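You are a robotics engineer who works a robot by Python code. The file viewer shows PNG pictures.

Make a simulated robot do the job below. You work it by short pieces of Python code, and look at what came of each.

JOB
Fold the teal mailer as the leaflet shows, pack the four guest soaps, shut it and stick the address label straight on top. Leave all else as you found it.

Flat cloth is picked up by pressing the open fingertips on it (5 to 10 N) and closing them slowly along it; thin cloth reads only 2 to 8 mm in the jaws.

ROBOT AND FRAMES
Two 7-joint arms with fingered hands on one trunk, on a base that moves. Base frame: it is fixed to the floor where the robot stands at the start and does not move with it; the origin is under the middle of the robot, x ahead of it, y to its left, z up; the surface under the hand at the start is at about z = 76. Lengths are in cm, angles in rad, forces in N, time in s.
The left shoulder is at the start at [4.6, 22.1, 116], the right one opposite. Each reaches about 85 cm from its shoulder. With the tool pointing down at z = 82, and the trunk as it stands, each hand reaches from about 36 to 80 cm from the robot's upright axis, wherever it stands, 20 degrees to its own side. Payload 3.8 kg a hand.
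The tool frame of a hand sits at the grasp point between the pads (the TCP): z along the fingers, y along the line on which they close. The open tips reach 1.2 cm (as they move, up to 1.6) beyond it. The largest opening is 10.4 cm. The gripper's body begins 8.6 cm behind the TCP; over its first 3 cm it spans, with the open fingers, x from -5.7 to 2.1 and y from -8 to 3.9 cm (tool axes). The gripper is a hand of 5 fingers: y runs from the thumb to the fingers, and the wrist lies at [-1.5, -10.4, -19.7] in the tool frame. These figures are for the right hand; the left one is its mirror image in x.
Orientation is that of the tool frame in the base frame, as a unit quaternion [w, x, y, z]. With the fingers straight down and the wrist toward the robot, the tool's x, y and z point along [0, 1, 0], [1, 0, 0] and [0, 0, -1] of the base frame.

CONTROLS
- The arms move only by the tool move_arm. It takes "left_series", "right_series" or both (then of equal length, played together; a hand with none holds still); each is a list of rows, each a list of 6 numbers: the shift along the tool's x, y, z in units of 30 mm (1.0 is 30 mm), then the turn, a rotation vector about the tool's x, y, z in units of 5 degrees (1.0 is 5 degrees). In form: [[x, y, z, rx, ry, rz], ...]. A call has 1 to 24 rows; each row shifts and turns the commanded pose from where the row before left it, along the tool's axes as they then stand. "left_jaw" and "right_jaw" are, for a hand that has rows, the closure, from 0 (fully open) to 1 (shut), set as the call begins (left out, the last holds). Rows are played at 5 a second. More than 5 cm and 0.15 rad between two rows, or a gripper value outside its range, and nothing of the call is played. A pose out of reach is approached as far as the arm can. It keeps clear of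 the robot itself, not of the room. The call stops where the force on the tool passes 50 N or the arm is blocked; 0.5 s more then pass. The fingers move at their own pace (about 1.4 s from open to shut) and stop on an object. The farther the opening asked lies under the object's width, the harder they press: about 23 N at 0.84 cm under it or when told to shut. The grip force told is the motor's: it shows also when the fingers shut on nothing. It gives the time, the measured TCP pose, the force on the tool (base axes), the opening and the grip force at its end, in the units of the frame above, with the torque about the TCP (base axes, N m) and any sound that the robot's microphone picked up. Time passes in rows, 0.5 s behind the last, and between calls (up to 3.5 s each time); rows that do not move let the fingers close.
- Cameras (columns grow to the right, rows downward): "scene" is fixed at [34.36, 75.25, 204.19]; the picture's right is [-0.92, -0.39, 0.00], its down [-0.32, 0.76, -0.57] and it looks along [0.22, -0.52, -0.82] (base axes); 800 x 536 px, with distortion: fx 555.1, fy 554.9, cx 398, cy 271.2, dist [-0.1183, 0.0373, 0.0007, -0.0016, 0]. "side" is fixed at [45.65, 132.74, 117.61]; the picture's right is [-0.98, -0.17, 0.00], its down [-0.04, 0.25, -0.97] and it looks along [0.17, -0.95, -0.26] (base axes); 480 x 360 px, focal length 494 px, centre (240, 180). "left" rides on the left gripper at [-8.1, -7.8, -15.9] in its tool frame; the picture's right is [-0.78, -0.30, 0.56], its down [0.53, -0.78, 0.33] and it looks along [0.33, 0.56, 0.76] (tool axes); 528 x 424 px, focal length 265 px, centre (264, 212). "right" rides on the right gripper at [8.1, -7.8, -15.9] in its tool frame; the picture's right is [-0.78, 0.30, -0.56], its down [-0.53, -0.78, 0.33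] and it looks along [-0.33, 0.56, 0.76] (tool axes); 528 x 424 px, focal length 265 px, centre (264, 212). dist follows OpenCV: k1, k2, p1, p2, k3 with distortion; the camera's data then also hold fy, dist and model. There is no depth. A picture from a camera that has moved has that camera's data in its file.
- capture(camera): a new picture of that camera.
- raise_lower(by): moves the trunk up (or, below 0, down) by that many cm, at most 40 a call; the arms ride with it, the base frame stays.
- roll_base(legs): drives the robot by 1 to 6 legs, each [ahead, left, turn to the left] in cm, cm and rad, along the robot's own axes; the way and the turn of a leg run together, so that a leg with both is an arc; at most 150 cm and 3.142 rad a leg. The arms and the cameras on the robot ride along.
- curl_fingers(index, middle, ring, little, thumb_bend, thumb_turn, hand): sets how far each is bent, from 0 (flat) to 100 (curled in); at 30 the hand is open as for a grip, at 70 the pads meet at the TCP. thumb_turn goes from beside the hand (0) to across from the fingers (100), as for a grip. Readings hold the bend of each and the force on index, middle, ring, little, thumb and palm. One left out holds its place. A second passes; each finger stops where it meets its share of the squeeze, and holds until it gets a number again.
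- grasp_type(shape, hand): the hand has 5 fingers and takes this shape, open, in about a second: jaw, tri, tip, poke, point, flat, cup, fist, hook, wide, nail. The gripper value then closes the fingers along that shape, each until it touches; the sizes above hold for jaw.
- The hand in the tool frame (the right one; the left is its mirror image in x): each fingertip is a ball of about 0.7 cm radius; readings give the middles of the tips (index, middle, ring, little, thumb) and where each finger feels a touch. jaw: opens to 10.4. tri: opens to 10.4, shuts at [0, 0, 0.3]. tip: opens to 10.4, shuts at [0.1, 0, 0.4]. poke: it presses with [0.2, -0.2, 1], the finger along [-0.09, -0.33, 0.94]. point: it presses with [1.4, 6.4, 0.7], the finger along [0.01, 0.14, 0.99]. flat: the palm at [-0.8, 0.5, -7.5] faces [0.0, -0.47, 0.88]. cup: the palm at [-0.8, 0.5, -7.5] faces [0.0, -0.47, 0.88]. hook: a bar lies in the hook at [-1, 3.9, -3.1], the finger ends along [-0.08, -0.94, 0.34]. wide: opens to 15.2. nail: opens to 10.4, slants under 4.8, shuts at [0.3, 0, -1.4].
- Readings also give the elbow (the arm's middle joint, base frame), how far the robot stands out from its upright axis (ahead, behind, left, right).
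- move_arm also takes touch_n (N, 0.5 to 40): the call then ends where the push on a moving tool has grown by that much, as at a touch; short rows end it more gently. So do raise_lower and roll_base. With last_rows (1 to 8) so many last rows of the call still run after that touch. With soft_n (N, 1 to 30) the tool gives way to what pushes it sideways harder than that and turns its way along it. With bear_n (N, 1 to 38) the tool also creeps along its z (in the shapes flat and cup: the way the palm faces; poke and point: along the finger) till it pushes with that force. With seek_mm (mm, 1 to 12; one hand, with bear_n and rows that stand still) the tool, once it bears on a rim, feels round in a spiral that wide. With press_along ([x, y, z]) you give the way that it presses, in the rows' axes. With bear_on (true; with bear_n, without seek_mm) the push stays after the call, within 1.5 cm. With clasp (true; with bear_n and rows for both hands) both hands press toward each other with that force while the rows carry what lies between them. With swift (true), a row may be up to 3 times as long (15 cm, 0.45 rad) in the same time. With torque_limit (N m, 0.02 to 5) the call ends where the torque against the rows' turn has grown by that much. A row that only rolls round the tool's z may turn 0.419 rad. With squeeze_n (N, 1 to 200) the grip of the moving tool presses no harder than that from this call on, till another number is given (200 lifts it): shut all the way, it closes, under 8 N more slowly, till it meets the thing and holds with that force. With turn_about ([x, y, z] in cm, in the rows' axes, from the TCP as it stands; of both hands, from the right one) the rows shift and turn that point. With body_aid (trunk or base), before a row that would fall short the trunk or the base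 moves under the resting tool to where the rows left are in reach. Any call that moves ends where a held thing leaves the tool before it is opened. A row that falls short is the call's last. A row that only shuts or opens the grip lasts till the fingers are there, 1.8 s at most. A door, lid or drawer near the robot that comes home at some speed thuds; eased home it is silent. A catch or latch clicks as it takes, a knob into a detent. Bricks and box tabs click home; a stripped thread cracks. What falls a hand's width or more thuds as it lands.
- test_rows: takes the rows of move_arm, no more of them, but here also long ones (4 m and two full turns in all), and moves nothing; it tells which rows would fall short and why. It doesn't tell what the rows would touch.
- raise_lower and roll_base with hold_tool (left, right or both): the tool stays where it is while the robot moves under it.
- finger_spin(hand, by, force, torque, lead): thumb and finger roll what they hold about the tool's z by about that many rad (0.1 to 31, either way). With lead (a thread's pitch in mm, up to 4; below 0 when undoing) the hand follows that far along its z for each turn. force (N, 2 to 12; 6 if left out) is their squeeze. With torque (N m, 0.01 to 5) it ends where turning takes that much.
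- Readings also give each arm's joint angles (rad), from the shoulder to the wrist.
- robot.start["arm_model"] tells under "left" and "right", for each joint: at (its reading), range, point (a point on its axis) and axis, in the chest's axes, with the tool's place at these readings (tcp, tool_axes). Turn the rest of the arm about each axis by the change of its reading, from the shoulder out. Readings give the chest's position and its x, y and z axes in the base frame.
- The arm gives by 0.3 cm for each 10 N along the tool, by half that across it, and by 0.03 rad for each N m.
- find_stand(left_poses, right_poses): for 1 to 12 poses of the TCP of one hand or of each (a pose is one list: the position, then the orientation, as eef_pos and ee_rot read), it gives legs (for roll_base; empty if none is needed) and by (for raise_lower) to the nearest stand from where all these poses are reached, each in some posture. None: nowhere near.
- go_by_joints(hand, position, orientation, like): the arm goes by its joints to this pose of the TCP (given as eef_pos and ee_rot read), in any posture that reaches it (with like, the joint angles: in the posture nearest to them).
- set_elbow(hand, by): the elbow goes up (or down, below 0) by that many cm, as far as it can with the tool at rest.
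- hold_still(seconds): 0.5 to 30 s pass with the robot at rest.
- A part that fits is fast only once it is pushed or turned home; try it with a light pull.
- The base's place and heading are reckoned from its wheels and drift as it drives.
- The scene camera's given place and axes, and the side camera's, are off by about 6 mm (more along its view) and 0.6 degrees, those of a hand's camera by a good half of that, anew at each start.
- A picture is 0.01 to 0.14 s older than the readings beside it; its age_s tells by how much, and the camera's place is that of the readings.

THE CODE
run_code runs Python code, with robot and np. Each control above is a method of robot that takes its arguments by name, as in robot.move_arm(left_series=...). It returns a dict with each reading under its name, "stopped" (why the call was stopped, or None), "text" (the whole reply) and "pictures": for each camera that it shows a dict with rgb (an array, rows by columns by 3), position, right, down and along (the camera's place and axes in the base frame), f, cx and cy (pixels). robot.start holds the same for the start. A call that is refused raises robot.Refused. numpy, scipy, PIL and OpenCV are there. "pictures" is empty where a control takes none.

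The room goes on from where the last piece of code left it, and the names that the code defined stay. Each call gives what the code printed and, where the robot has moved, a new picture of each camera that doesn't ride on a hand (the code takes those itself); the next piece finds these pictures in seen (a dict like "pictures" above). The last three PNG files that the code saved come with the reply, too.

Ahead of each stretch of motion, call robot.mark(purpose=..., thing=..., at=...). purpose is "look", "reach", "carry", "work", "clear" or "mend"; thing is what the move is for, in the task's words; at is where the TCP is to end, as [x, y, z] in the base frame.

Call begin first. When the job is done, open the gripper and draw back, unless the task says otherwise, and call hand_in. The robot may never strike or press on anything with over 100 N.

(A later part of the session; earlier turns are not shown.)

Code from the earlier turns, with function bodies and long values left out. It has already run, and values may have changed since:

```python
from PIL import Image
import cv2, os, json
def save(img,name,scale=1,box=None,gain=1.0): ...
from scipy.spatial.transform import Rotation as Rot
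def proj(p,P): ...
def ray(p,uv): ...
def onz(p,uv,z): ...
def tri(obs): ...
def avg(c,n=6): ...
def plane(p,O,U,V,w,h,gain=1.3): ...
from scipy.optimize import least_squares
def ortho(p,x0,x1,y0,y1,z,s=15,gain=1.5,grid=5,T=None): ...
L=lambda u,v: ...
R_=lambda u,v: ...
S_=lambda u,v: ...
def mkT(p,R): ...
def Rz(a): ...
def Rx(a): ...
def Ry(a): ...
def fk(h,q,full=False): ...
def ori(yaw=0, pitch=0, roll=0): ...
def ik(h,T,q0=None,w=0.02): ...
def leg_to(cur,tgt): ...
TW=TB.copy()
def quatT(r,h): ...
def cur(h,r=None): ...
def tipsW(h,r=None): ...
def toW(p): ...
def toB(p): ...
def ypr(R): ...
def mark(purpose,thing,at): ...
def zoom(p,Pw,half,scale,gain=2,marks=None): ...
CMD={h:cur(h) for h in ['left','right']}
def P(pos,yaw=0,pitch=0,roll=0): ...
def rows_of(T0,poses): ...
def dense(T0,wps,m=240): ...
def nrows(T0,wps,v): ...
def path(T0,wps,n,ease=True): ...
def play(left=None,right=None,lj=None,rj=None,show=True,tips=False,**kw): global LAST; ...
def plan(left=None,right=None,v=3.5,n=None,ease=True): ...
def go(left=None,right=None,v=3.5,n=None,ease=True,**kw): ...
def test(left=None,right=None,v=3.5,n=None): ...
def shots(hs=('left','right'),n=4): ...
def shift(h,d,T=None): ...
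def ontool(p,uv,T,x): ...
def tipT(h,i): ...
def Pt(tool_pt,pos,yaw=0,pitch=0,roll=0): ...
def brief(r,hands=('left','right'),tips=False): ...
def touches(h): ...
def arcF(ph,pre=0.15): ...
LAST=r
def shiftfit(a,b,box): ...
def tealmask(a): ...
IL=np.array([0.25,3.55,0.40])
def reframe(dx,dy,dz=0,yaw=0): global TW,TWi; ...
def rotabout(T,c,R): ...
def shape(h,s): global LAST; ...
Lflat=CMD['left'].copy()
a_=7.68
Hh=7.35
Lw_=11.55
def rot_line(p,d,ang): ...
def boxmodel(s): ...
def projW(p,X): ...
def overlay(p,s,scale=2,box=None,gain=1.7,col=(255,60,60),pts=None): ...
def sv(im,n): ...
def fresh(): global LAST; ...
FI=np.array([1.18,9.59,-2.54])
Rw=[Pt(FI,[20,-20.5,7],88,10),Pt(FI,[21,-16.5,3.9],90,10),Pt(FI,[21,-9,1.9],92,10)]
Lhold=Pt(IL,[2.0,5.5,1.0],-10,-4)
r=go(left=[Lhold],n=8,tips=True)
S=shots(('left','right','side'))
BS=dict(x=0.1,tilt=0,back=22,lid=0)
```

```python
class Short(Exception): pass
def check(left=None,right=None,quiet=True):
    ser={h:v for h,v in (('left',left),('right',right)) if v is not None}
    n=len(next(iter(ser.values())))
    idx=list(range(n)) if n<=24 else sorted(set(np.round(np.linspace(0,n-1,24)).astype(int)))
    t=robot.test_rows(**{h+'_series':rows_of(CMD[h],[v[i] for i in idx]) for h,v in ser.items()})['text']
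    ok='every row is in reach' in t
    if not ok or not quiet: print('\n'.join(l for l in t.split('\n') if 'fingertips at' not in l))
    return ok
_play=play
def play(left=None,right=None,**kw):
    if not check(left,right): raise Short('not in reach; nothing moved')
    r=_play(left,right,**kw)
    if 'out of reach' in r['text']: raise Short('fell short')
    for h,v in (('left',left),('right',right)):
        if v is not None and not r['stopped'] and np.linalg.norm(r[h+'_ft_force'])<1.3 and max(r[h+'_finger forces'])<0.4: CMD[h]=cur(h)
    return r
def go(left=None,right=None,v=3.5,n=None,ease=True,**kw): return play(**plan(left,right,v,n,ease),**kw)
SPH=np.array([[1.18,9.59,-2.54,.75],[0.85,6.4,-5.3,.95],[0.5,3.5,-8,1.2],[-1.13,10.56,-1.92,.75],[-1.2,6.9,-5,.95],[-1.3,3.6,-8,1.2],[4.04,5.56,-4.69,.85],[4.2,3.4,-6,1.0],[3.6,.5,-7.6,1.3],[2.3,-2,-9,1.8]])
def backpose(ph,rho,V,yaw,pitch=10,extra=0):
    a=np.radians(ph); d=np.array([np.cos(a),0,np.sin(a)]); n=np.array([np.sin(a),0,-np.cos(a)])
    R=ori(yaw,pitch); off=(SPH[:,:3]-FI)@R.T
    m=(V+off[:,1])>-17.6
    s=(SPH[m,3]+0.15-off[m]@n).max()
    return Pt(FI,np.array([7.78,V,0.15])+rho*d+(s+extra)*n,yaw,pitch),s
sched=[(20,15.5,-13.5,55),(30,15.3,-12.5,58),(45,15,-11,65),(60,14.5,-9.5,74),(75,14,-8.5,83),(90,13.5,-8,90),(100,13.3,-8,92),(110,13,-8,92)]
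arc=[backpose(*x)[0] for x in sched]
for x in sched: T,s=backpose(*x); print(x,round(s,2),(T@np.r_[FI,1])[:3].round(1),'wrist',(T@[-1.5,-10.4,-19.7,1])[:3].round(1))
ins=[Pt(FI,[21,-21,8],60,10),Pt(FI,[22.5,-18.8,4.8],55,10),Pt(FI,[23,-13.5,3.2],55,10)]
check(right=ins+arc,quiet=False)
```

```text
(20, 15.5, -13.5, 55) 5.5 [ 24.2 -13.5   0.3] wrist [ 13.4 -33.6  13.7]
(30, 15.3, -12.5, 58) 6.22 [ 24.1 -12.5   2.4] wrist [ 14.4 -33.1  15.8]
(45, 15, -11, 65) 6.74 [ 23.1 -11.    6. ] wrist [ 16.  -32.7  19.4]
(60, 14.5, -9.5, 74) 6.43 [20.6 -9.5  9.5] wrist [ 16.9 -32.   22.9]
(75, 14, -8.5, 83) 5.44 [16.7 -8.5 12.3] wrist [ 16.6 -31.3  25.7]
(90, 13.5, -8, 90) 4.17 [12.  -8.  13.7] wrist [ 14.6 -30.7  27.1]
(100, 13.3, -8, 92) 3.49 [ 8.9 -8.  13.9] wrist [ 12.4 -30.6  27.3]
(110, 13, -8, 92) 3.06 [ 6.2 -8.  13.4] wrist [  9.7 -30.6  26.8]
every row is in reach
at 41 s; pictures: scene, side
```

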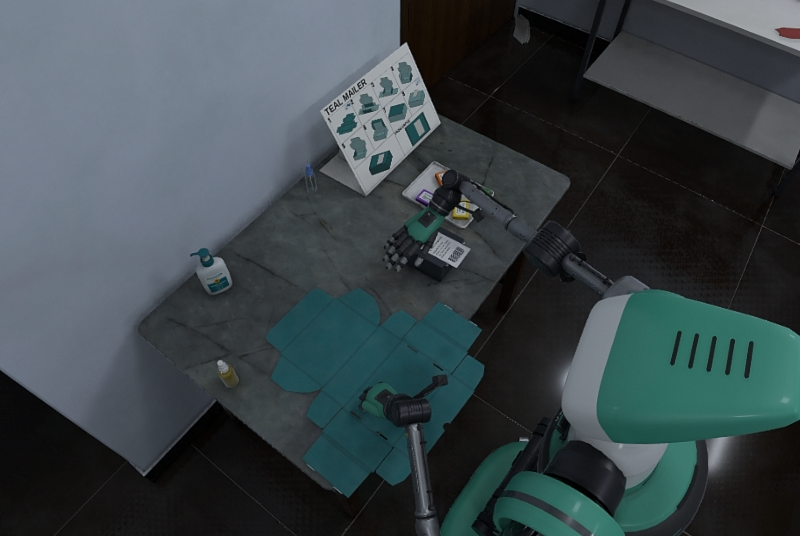

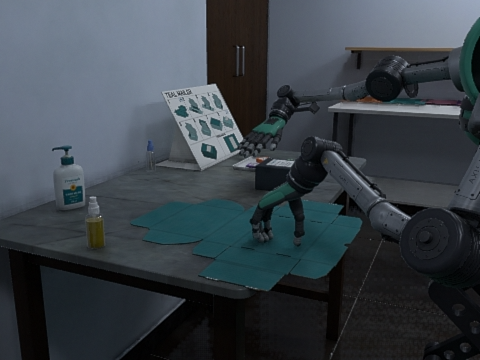

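```python
def pdist(X,poly):
    o=poly[0]; e1=poly[1]-o; e1=e1/np.linalg.norm(e1); n=np.cross(poly[1]-o,poly[-1]-o); n/=np.linalg.norm(n); e2=np.cross(n,e1)
    q=np.float32([[(p-o)@e1,(p-o)@e2] for p in poly]); x=X-o
    d=cv2.pointPolygonTest(q.reshape(-1,1,2),(float(x@e1),float(x@e2)),True)
    return np.hypot(x@n,max(0,-d))
def mind(T,sph,state,names=None):
    pol=boxmodel(state)[0]; C=sph[:,:3]@T[:3,:3].T+T[:3,3]
    return min((pdist(c,pol[k])-sph[i,3],i,k) for k in (names or pol) for i,c in enumerate(C))
def backpose(ph,rho,V,yaw,pitch=10):
    a=np.radians(ph); d=np.array([np.cos(a),0,np.sin(a)]); n=np.array([np.sin(a),0,-np.cos(a)])
    for s in np.arange(8,0,-0.1):
        T=Pt(FI,np.array([7.78,V,0.15])+rho*d+s*n,yaw,pitch); m=mind(T,SPH,dict(x=0.1,back=ph),['back','lid','duR','beR'])
        if m[0]<0.15: return T,s,m
sched=[(24,15.5,-13,56),(33,15.3,-12,59),(45,15,-10.5,66),(60,14.5,-9,75),(75,14,-7.5,84),(90,13.5,-6.5,90),(100,13.3,-6.5,93),(110,13,-6.5,93)]
arc=[]
for x in sched: T,s,m=backpose(*x); arc.append(T); print(x,round(s,2),m[1:],(T@np.r_[FI,1])[:3].round(1))
ins=[Pt(FI,[21,-21,8],60,10),Pt(FI,[22.5,-18.8,4.3],55,10),Pt(FI,[23.5,-13.2,2.0],56,10)]
print([np.round(mind(T,SPH,dict(x=0.1,tilt=17,back=-2))[0],2) for T in path(CMD['right'],ins,12)])
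assert check(right=ins+arc,quiet=False)
Lrock=rotabout(Lflat,[-3.3,0,0],Ry(-21))
mark('mend','rock the teal mailer on the table edge',Lrock[:3,3])
lp=[shift('left',[-0.7,0,0.35]),shift('left',[0,0,0.15],Lflat)]+[rotabout(Lflat,[-3.3,0,0],Ry(-a)) for a in (3,7,11,15,19,21)]
r=play(left=lp,tips=True)
S=shots(('right','side'))
sv(overlay(S['right'],dict(x=0.1,tilt=18,back=-2)),'a.png')
```

```text
(24, 15.5, -13, 56) 4.2 (6, 'duR') [ 23.6 -13.    2.6]
(33, 15.3, -12, 59) 6.3 (7, 'duR') [ 24.  -12.    3.2]
(45, 15, -10.5, 66) 6.6 (7, 'duR') [ 23.1 -10.5   6.1]
(60, 14.5, -9, 75) 7.2 (8, 'duR') [21.3 -9.   9.1]
(75, 14, -7.5, 84) 5.6 (8, 'duR') [16.8 -7.5 12.2]
(90, 13.5, -6.5, 90) 4.1 (7, 'duR') [11.9 -6.5 13.7]
(100, 13.3, -6.5, 93) 3.3 (7, 'duR') [ 8.7 -6.5 13.8]
(110, 13, -6.5, 93) 2.9 (6, 'duR') [ 6.1 -6.5 13.4]
[np.float64(5.67), np.float64(5.23), np.float64(4.55), np.float64(3.88), np.float64(3.39), np.float64(3.16), np.float64(2.45), np.float64(2.6), np.float64(2.7), np.float64(1.85), np.float64(1.82), np.float64(1.14)]
right hand would fall short: row 7 (row 7: the arm is stretched; short by 0.8 cm and 0.035 rad; another posture of the arm reaches the last pose; with body_aid the robot looks for a place from which the rows are in reach)
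Traceback (most recent call last):
  File "code29", line 20, in <module>
    assert check(right=ins+arc,quiet=False)
           ~~~~~^^^^^^^^^^^^^^^^^^^^^^^^^^^
AssertionError
at 41 s; pictures: scene, side
```

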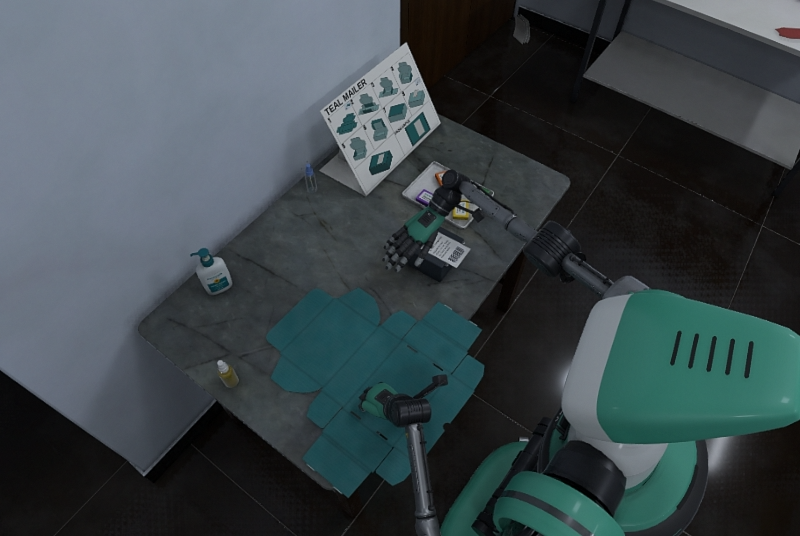

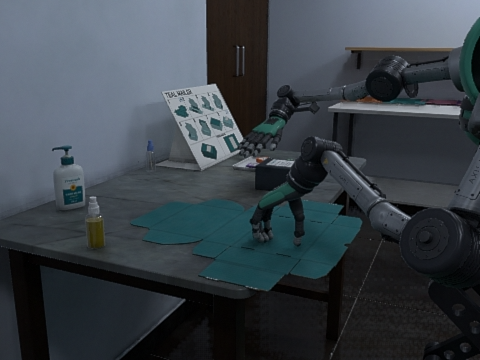

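```python
arc=[Pt(FI,p,y,10) for p,y in [([23.4,-12,4],59),([22.1,-10.5,6.8],65),([19.6,-9,10],73),([16,-7.5,12.5],83),([11.9,-6.5,13.7],90),([8.7,-6.5,13.8],93),([6.1,-6.5,13.4],93)]]
assert check(right=ins+arc,quiet=False)
Lrock=rotabout(Lflat,[-3.3,0,0],Ry(-21))
mark('mend','rock the teal mailer on the table edge',Lrock[:3,3])
lp=[shift('left',[-0.7,0,0.35]),shift('left',[0,0,0.15],Lflat)]+[rotabout(Lflat,[-3.3,0,0],Ry(-a)) for a in (3,7,11,15,19,21)]
r=play(left=lp,tips=True)
S=shots(('right',))
sv(overlay(S['right'],dict(x=0.1,tilt=18,back=-2)),'a.png')
```

```text
every row is in reach
t 43.1 stopped: 
  left W [-3.55  5.94  1.64] ypr [-9.3 20.8  3.5] F [-0.5  0.8  1.6] gap 5.74 jaw ff [0.0, 0.0, 0.0, 0.1, 2.5, 0.0] elb [-43.  33.  15.]
    tipsW [[-0.15, 4.76, 2.54], [0.02, 6.42, 2.61], [0.23, 7.94, 3.06], [0.14, 9.43, 4.36], [-6.78, 6.7, 0.08]] 
    tool [[-0.56, 3.65, 0.38], [1.11, 3.55, 0.38], [2.67, 3.64, 0.03], [4.2, 3.76, -1.21], [0.13, -3.65, 0.3]]
     left_touch [None, None, None, None, [-0.27, -4.11, 1.19]]
at 43 s; pictures: scene, side, a.png
```

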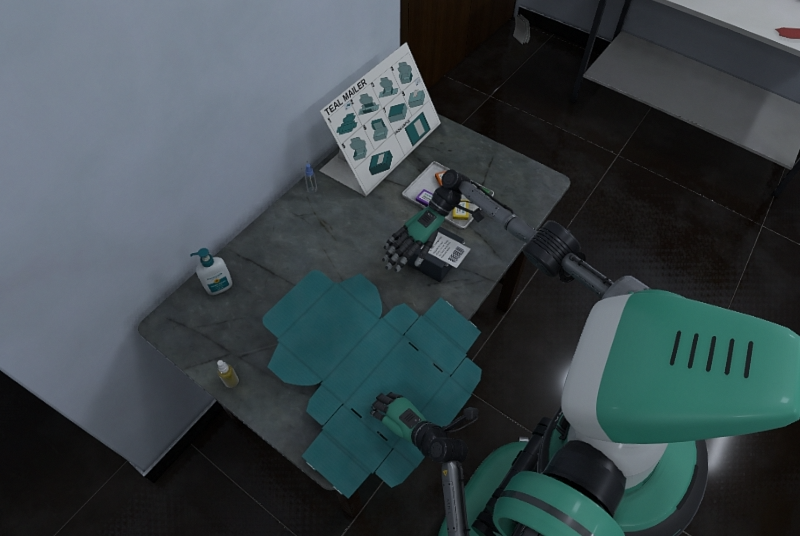

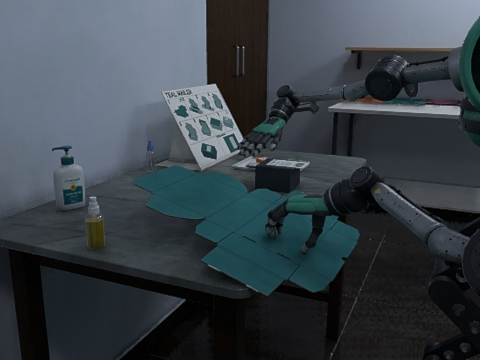

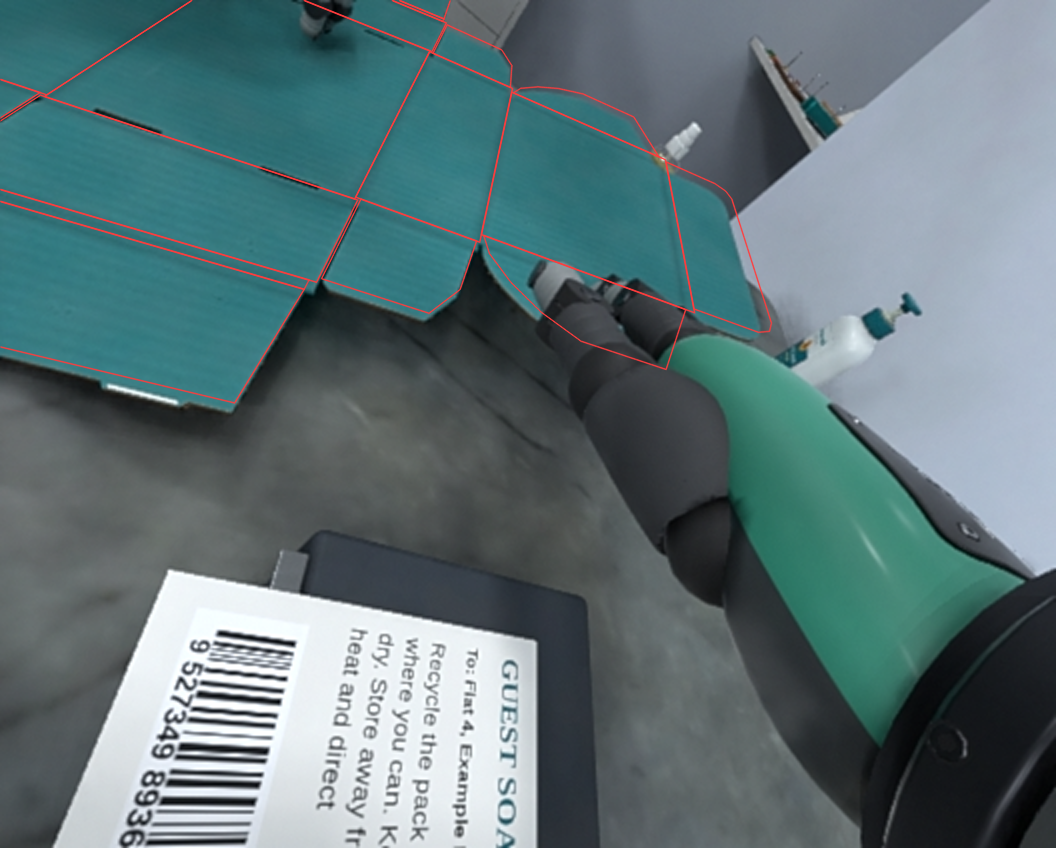

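```python
mark('reach','back wall of the teal mailer',ins[-1][:3,3])
r=go(right=ins,v=2.6,tips=True)
assert not r['stopped']
Lhold=Pt(IL,[2.0,5.5,0.85],-10,-4)
mark('work','hold the mailer floor down',Lhold[:3,3])
r=go(left=[Lhold],n=8,tips=True); brief(r,('right',))
S=shots(('left','right','side'))
BS=dict(x=0.1,tilt=0,back=20,lid=0)
sv(overlay(S['right'],BS),'a.png'); sv(overlay(S['side'],None,4,(100,90,400,310)),'b.png'); sv(overlay(S['left'],BS,gain=1.4),'c.png')
```

```text
t 45.5 stopped: 
  right W [ 19.46 -21.32  -2.19] ypr [56.1 10.1 -0.3] F [-0.1  0.3  0. ] gap 9.58 flat ff [0.0, 0.0, 0.1, 0.0, 0.1, 0.0] elb [-19. -33.  23.]
    tipsW [[23.47, -13.18, 1.99], [25.99, -13.59, 1.56], [27.16, -15.51, 1.89], [27.82, -18.77, 2.72], [18.67, -15.19, 3.38]] 
    tool [[1.18, 9.59, -2.54], [-1.13, 10.56, -1.92], [-3.18, 9.69, -2.4], [-5.55, 7.53, -3.62], [4.04, 5.56, -4.69]]
   (left off plan by 0.37)
t 47.6 stopped: 
  left W [-1.59  5.99  1.83] ypr [-9.6 -3.8 -0. ] F [-1.2  1.7  7.1] gap 5.78 jaw ff [5.4, 1.5, 0.0, 0.0, 0.0, 0.1] elb [-34.  30.  15.]
    tipsW [[1.66, 4.9, 1.24], [2.06, 6.5, 1.21], [2.44, 8.02, 1.56], [2.89, 9.49, 2.79], [-5.07, 6.59, 1.79]] 
    tool [[-0.53, 3.42, 0.36], [1.11, 3.55, 0.38], [2.67, 3.64, 0.03], [4.2, 3.76, -1.21], [0.01, -3.52, 0.27]]
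     left_touch [[-0.99, 3.64, 1.23], [0.82, 3.51, 1.16], None, None, None]
t 47.6 stopped: 
  right W [ 19.42 -21.37  -2.21] ypr [56.   9.9 -0.2] F [ 0.5 -1.5 -1.4] gap 0.0 flat ff [1.8, 0.0, 0.0, 0.0, 0.0, 0.0] elb [-19. -33.  22.]
     right_touch [[1.38, 8.57, -4.48], None, None, None, None]
at 48 s; pictures: scene, side, a.png, b.png, c.png
```

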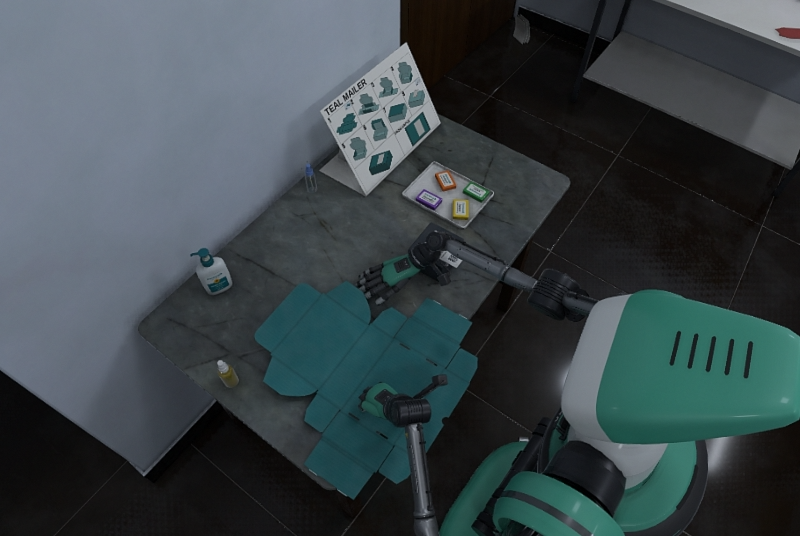

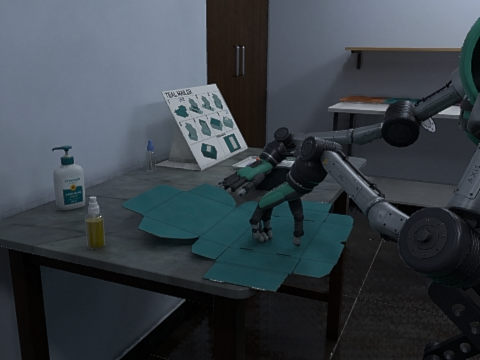

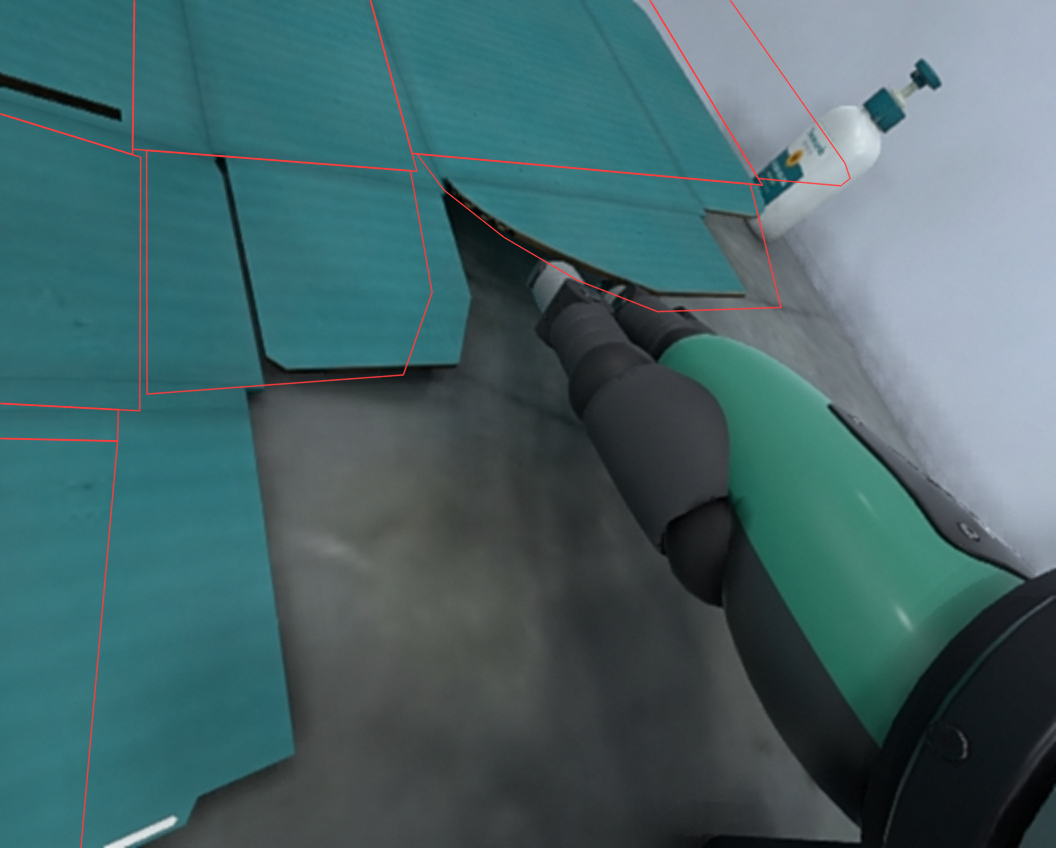

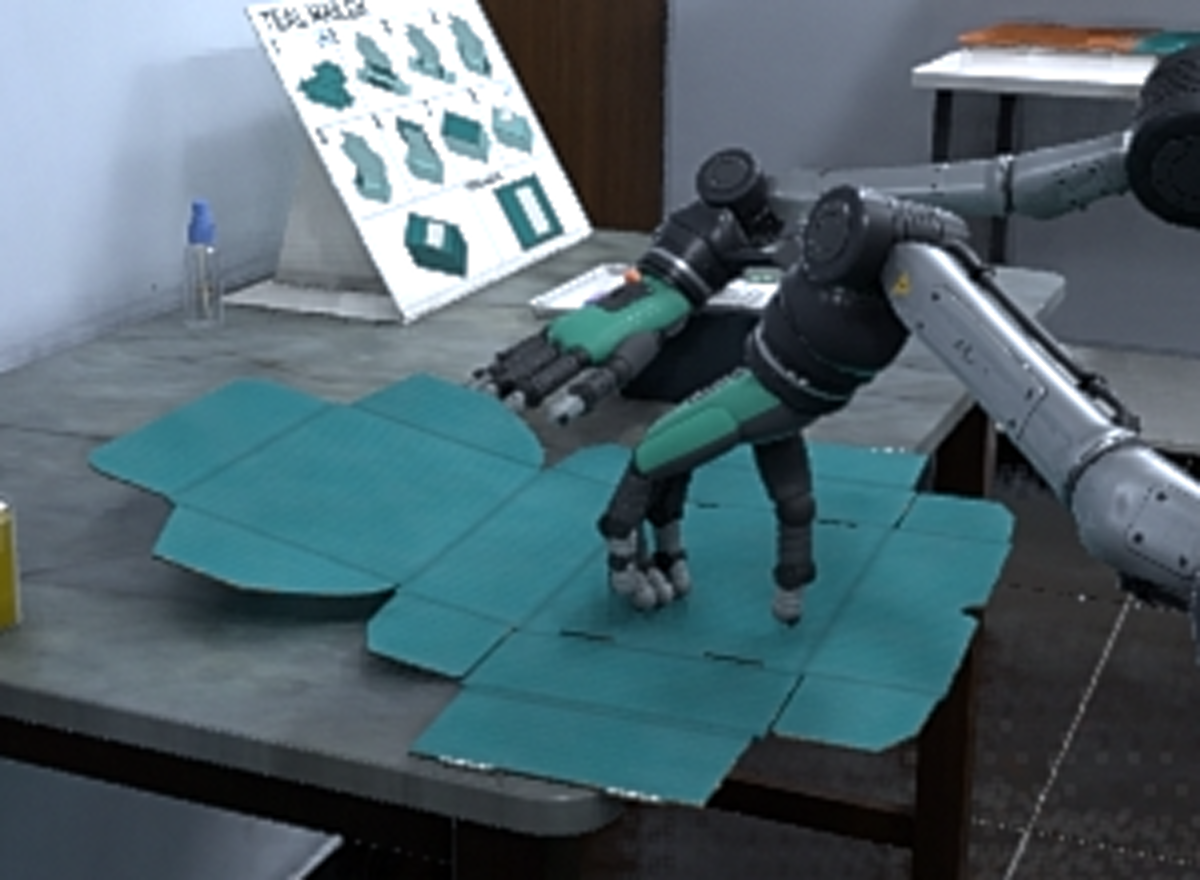

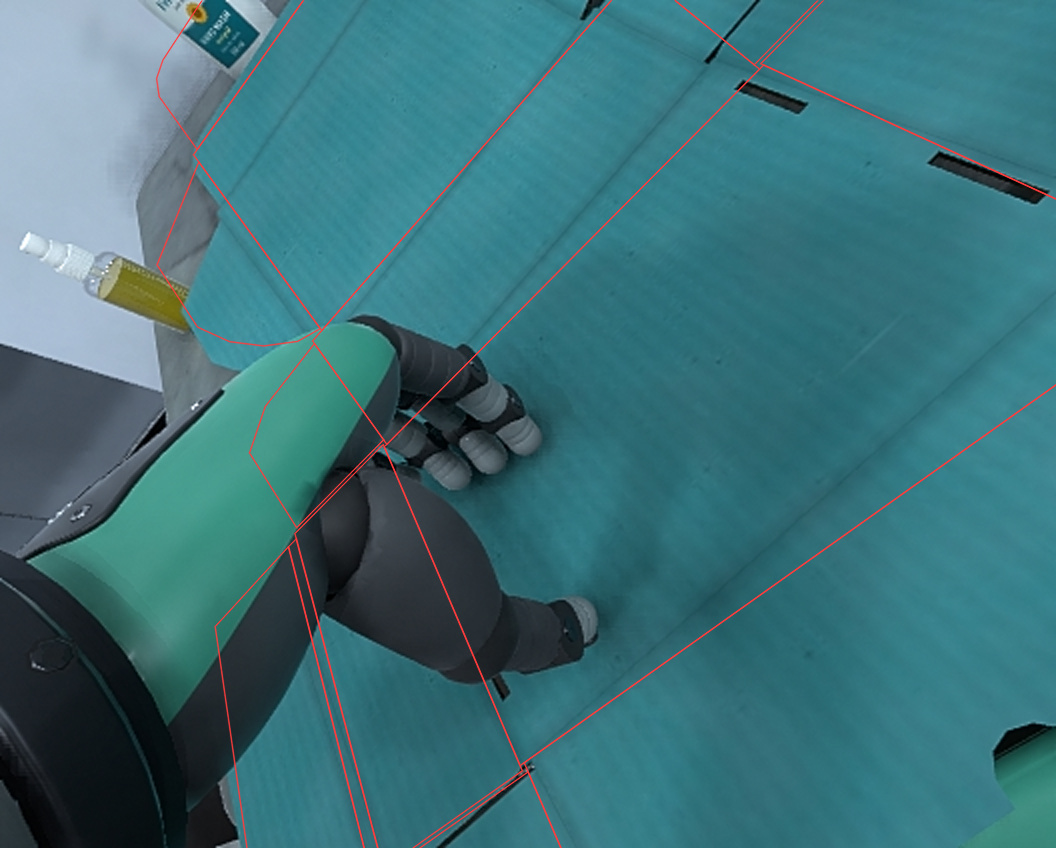

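```python
def mpt(T,panel,u,v): return (T[panel]@[u,v,0,1])[:3]
def fit(s0,free,obs,prior=0.002):
    def st(x): s=dict(s0); s.update(zip(free,x)); return s
    x0=np.array([s0.get(k,0.) for k in free],float)
    def res(x):
        T=boxmodel(st(x))[1]
        return np.r_[np.concatenate([projW(p,mpt(T,*m))-np.array(uv) for p,m,uv in obs]),prior*(x-x0)]
    o=least_squares(res,x0,loss='soft_l1',f_scale=2); s=st(o.x)
    print({k:round(float(s[k]),2) for k in free},'res',np.abs(o.fun[:2*len(obs)]).reshape(-1,2).max(1).round(1)); return {k:float(v) for k,v in s.items()}
h2=lambda u,v:(u/2,v/2)
l0=a_+Hh; l1=l0+15.1
obs=[(S['right'],('floor',a_+.15,-11.6),h2(220,158)),(S['right'],('lid',l0+.1,-10.75),h2(445,180)),(S['right'],('iwR',7.15,-27),h2(294,755)),(S['right'],('owR',7.85,-19.2),h2(263,387)),
(S['right'],('beR',a_+5.6,-18.85),h2(459,364)),(S['right'],('duR',l0+12.2,-17.2),h2(744,294)),(S['right'],('duR',l0+6.7,-17.2),h2(655,291)),(S['right'],('duR',l0+14.4,-10.75),h2(705,211)),
(S['left'],('floor',a_+.15,-11.6),h2(708,62)),(S['left'],('floor',-a_-.15,11.6),h2(530,767)),(S['left'],('floor',-4.1,-11.15),h2(989,178)),(S['left'],('floor',4.1,-11.15),h2(772,97))]
BS=fit(dict(back=12),['x','y','yaw','z','back','lid','duR'],obs)
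sv(overlay(S['right'],BS),'a.png'); sv(overlay(S['left'],BS,gain=1.4),'c.png')
```

```text
{'x': 0.99, 'y': 0.13, 'yaw': 4.49, 'z': 0.24, 'back': 7.32, 'lid': 6.03, 'duR': 11.04} res [3.4 1.9 0.7 2.  1.3 3.7 2.6 1.2 2.3 2.6 1.3 0.9]
at 48 s; pictures: a.png, c.png
```

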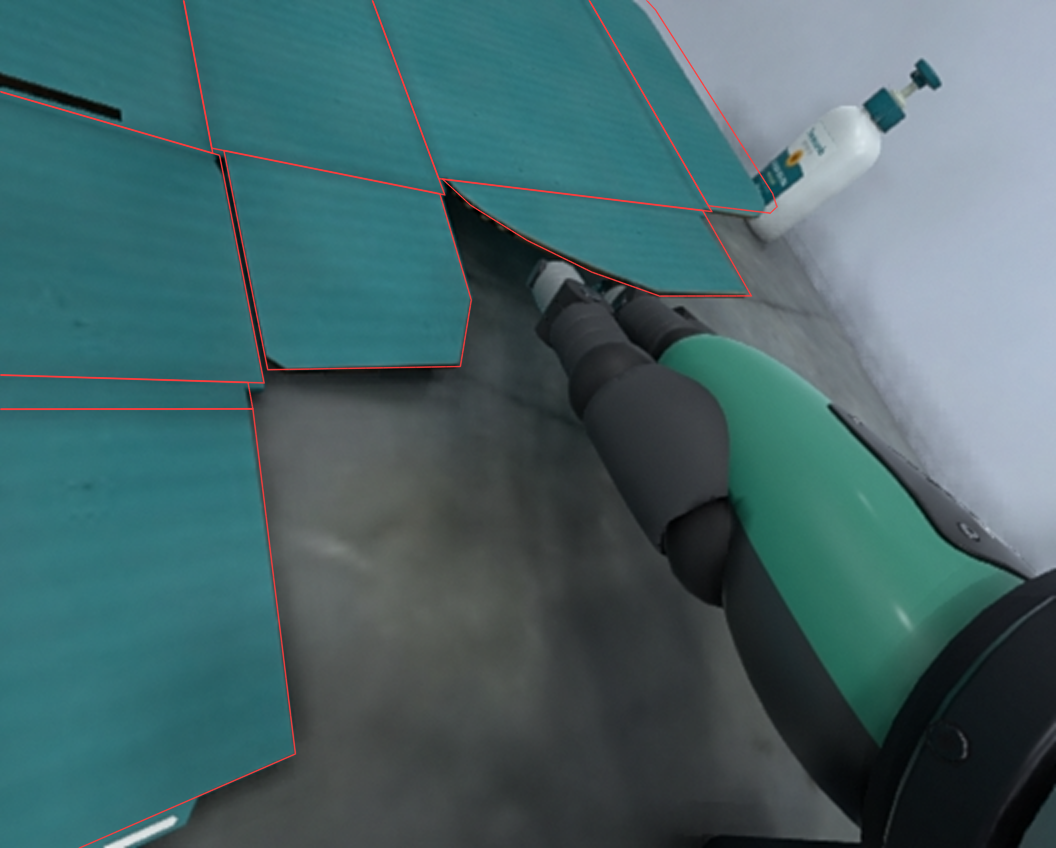

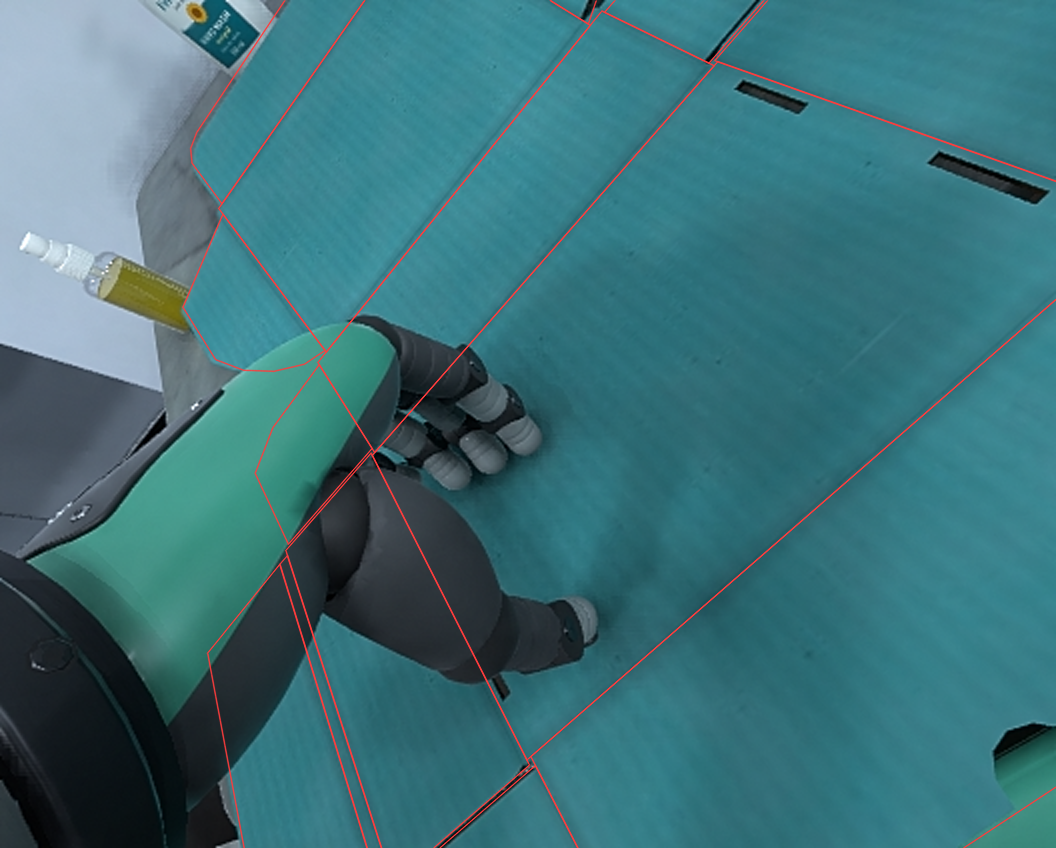

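```python
CMD['left']=Lhold.copy()
L2=Pt(IL,[2.0,5.5,0.55],-10,-2)
r=go(left=[L2],n=3,ease=False,tips=True)
CMD['right']=cur('right')
arc=[Pt(FI,p,y,pi) for p,y,pi in [([23.6,-12.6,4.5],57,13),([22.6,-11.6,7.5],61,19),([21.0,-10.6,10.0],65,24)]]
mark('work','fold up the back wall',arc[-1][:3,3])
r=go(right=arc,v=1.8,tips=True); touches('right'); brief(r,('left',))
S=shots(('left','right','side'))
sv(overlay(S['right'],None),'a.png'); sv(overlay(S['side'],None,4,(100,70,400,290)),'b.png'); sv(overlay(S['left'],BS,gain=1.4),'c.png')
```

```text
(left off plan by 0.54)
t 48.7 stopped: 
  left W [-1.39  5.96  1.59] ypr [-9.5 -1.1 -0.1] F [-0.   2.8 12.1] gap 5.89 jaw ff [3.3, 8.2, 0.1, 0.0, 0.0, 0.0] elb [-35.  31.  15.]
    tipsW [[2.11, 4.62, 1.14], [2.28, 6.47, 1.14], [2.64, 7.99, 1.48], [3.03, 9.48, 2.72], [-4.87, 6.55, 1.39]] 
    tool [[-0.74, 3.68, 0.38], [1.11, 3.55, 0.38], [2.67, 3.64, 0.03], [4.2, 3.76, -1.21], [0.01, -3.52, 0.27]]
     left_touch [[-1.0, 4.04, 1.2], [0.8, 3.5, 1.19], None, None, None]
t 50.6 stopped: 
  right W [ 18.77 -18.23   3.99] ypr [65.4 24.1  0. ] F [0.7 0.6 0.5] gap 0.0 flat ff [0.1, 0.0, 0.0, 0.0, 0.1, 0.0] elb [-20. -33.  22.]
    tipsW [[20.83, -10.79, 9.85], [23.48, -10.65, 10.05], [24.93, -12.4, 10.13], [26.06, -15.63, 10.37], [16.41, -13.67, 10.54]] 
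    tool [[1.22, 9.35, -2.24], [-1.13, 10.56, -1.92], [-3.18, 9.69, -2.4], [-5.55, 7.53, -3.62], [4.04, 5.56, -4.69]]
t 50.6 stopped: 
  left W [-1.36  5.99  1.62] ypr [-9.4 -1.1  0. ] F [ 0.8  1.3 10.3] gap 5.75 jaw ff [0.1, 11.0, 0.0, 0.1, 0.0, 0.1] elb [-35.  31.  15.]
     left_touch [None, [0.95, 3.53, 1.2], None, None, None]
at 51 s; pictures: scene, side, a.png, b.png, c.png
```

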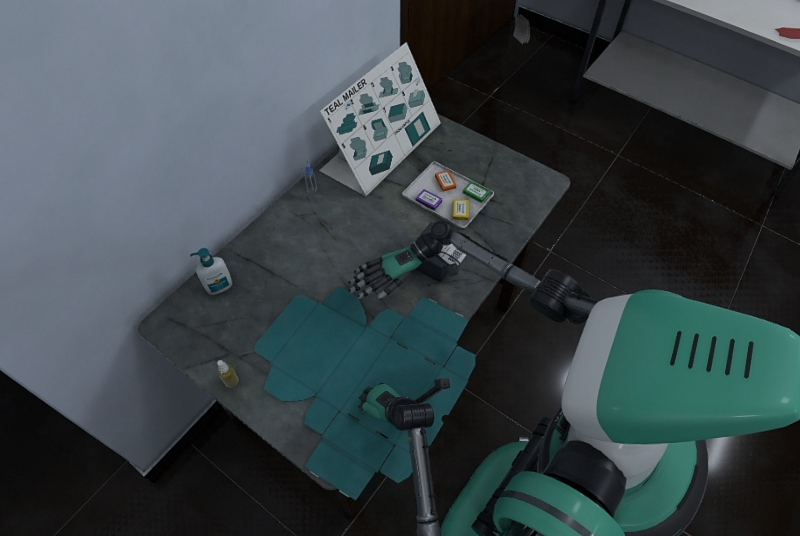

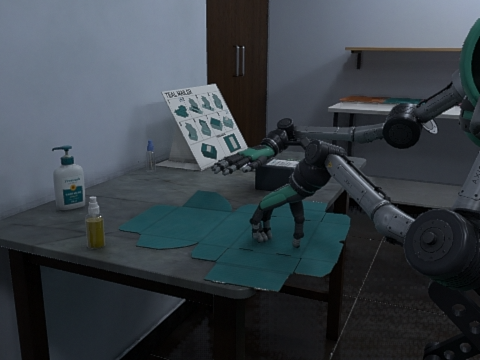

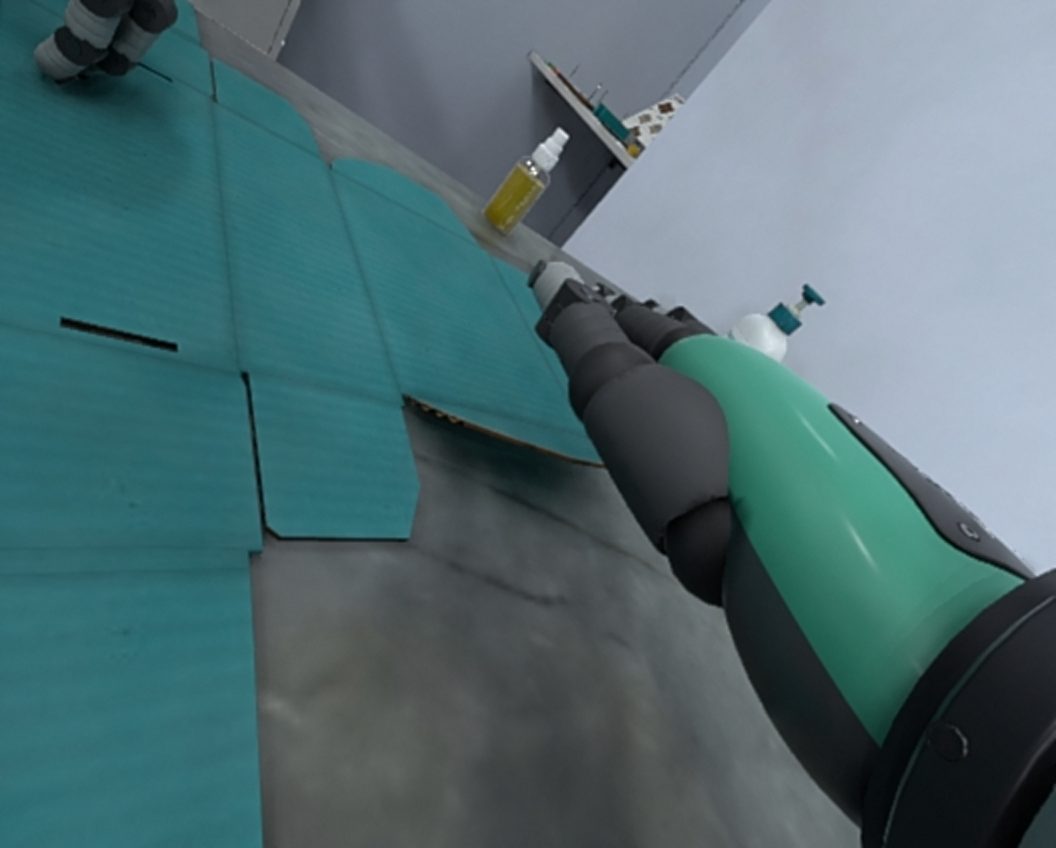

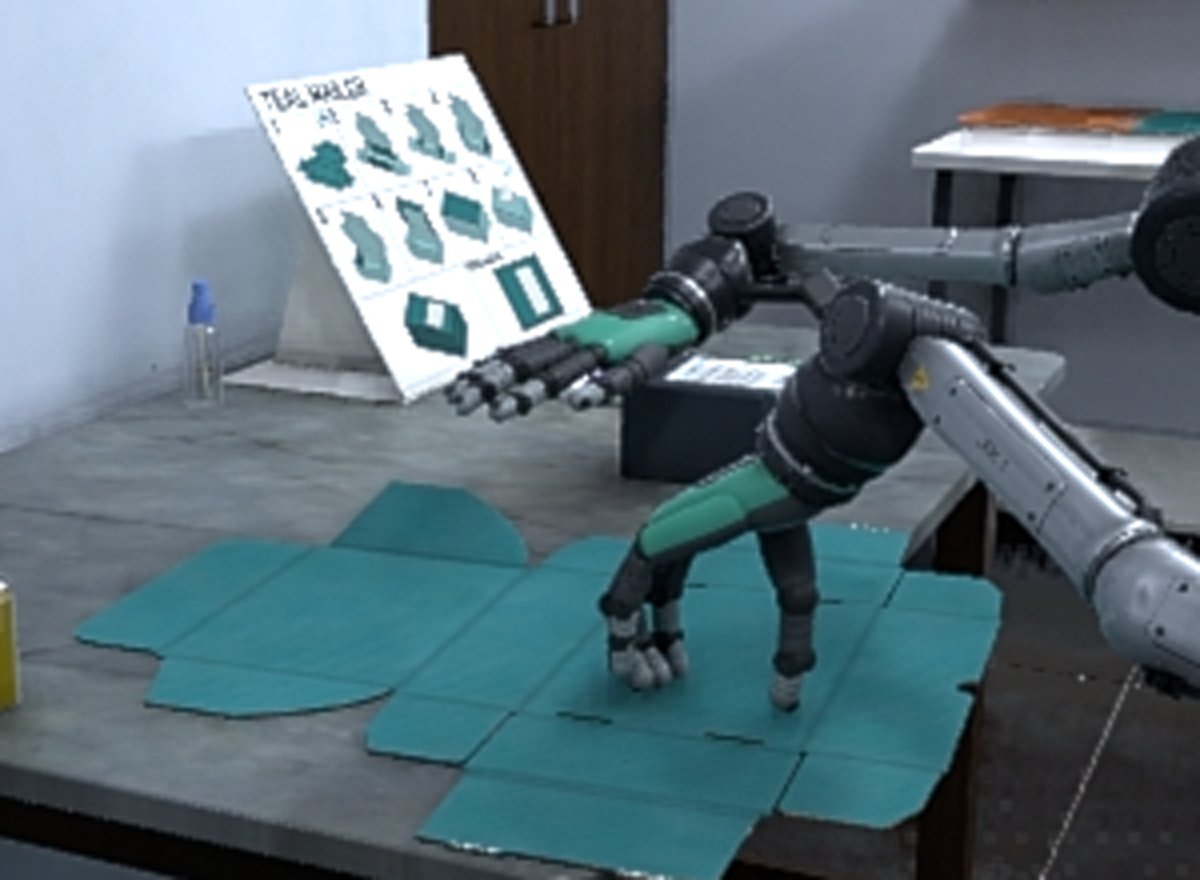

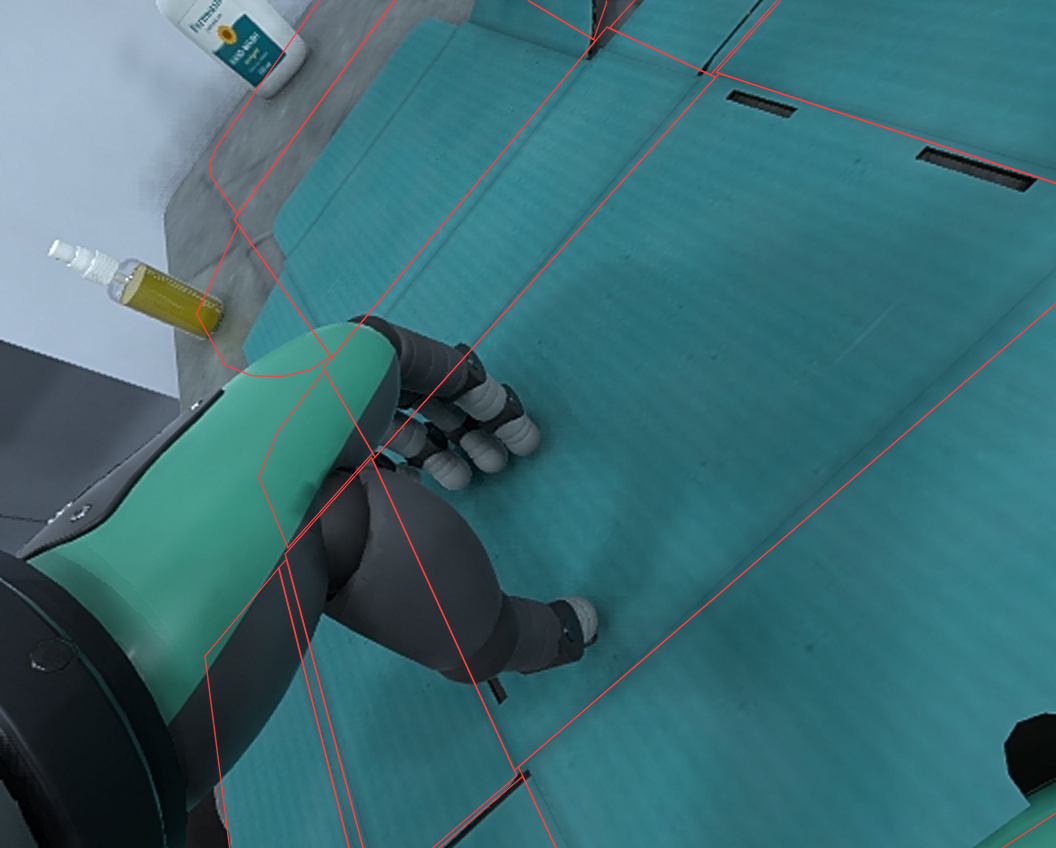

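```python
S['scene']=avg('scene',8)
obs=[(S['right'],('floor',a_+.15,-11.6),h2(244,373)),(S['right'],('lid',l0+.1,-10.75),h2(404,396)),(S['right'],('owR',7.85,-19.2),h2(262,551)),
(S['right'],('beR',a_+5.6,-18.85),h2(409,539)),(S['right'],('floor',4.1,-11.15),h2(119,334)),(S['right'],('lid',l0+.1,10.75),h2(331,166)),(S['right'],('floor',a_+.15,11.6),h2(214,100)),
(S['left'],('floor',a_+.15,-11.6),h2(701,73)),(S['left'],('floor',-a_-.15,11.6),h2(528,773)),(S['left'],('floor',-4.1,-11.15),h2(976,169)),(S['left'],('floor',4.1,-11.15),h2(762,104)),(S['left'],('lid',l0+.1,-10.75),h2(590,56))]
BS=fit(dict(duR=33),['x','y','yaw','z'],obs)
sv(overlay(S['right'],BS),'a.png'); sv(overlay(S['side'],BS,4,(100,70,400,290)),'b.png')
def oriz(zdir,ydir):
    z=np.array(zdir,float); z/=np.linalg.norm(z); y=np.array(ydir,float); y-=z*(y@z); y/=np.linalg.norm(y); return np.c_[np.cross(y,z),y,z]
def Pz(tool_pt,pos,zdir,ydir):
    R=oriz(zdir,ydir); return mkT(np.array(pos,float)-R@np.array(tool_pt),R)
MT=np.array([-1.15,5.9,0.4])
print(LAST['right_joint angles'])
c,s_=np.cos(np.radians(65)),np.sin(np.radians(65))
up=[Pz(MT,[17,-17,16],[.5,.8,0.0],[0.5,0,1]),Pz(MT,[18,-19,15],[.3,.95,-.1],[1,-.3,0]),Pz(MT,[19,-19,9],[c,s_,.1],[0.5,-.2,-1]),Pz(MT,[20,-7,4],[c,s_,.15],[0.3,0,-1]),
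 Pz(MT,[16,-7,10],[.15,.98,0.05],[.75,-.15,-.65]),Pz(MT,[9.5,-7,12.5],[0,1,-.1],[1,0,-.2]),Pz(MT,[2,-7,10.5],[-.1,1,-.2],[1,0,.4])]
print(robot.test_rows(right_series=rows_of(CMD['right'],up))['text'])
```

```text
{'x': 1.23, 'y': 0.01, 'yaw': 6.21, 'z': 0.23} res [1.8 1.5 0.1 2.  0.8 0.2 1.2 1.  1.9 0.7 0.1 1.7]
[0.915, 0.267, -0.227, 0.754, 1.395, -1.196, -1.414]
every row is in reach
right fingertips at the last pose, as now bent (base frame): [[56.7, 17.3, 90.2], [58.6, 16.9, 88.4], [58.3, 16.0, 86.3], [56.9, 14.5, 83.7], [51.8, 15.9, 92.0]]
at 51 s; pictures: scene, side, a.png, b.png
```

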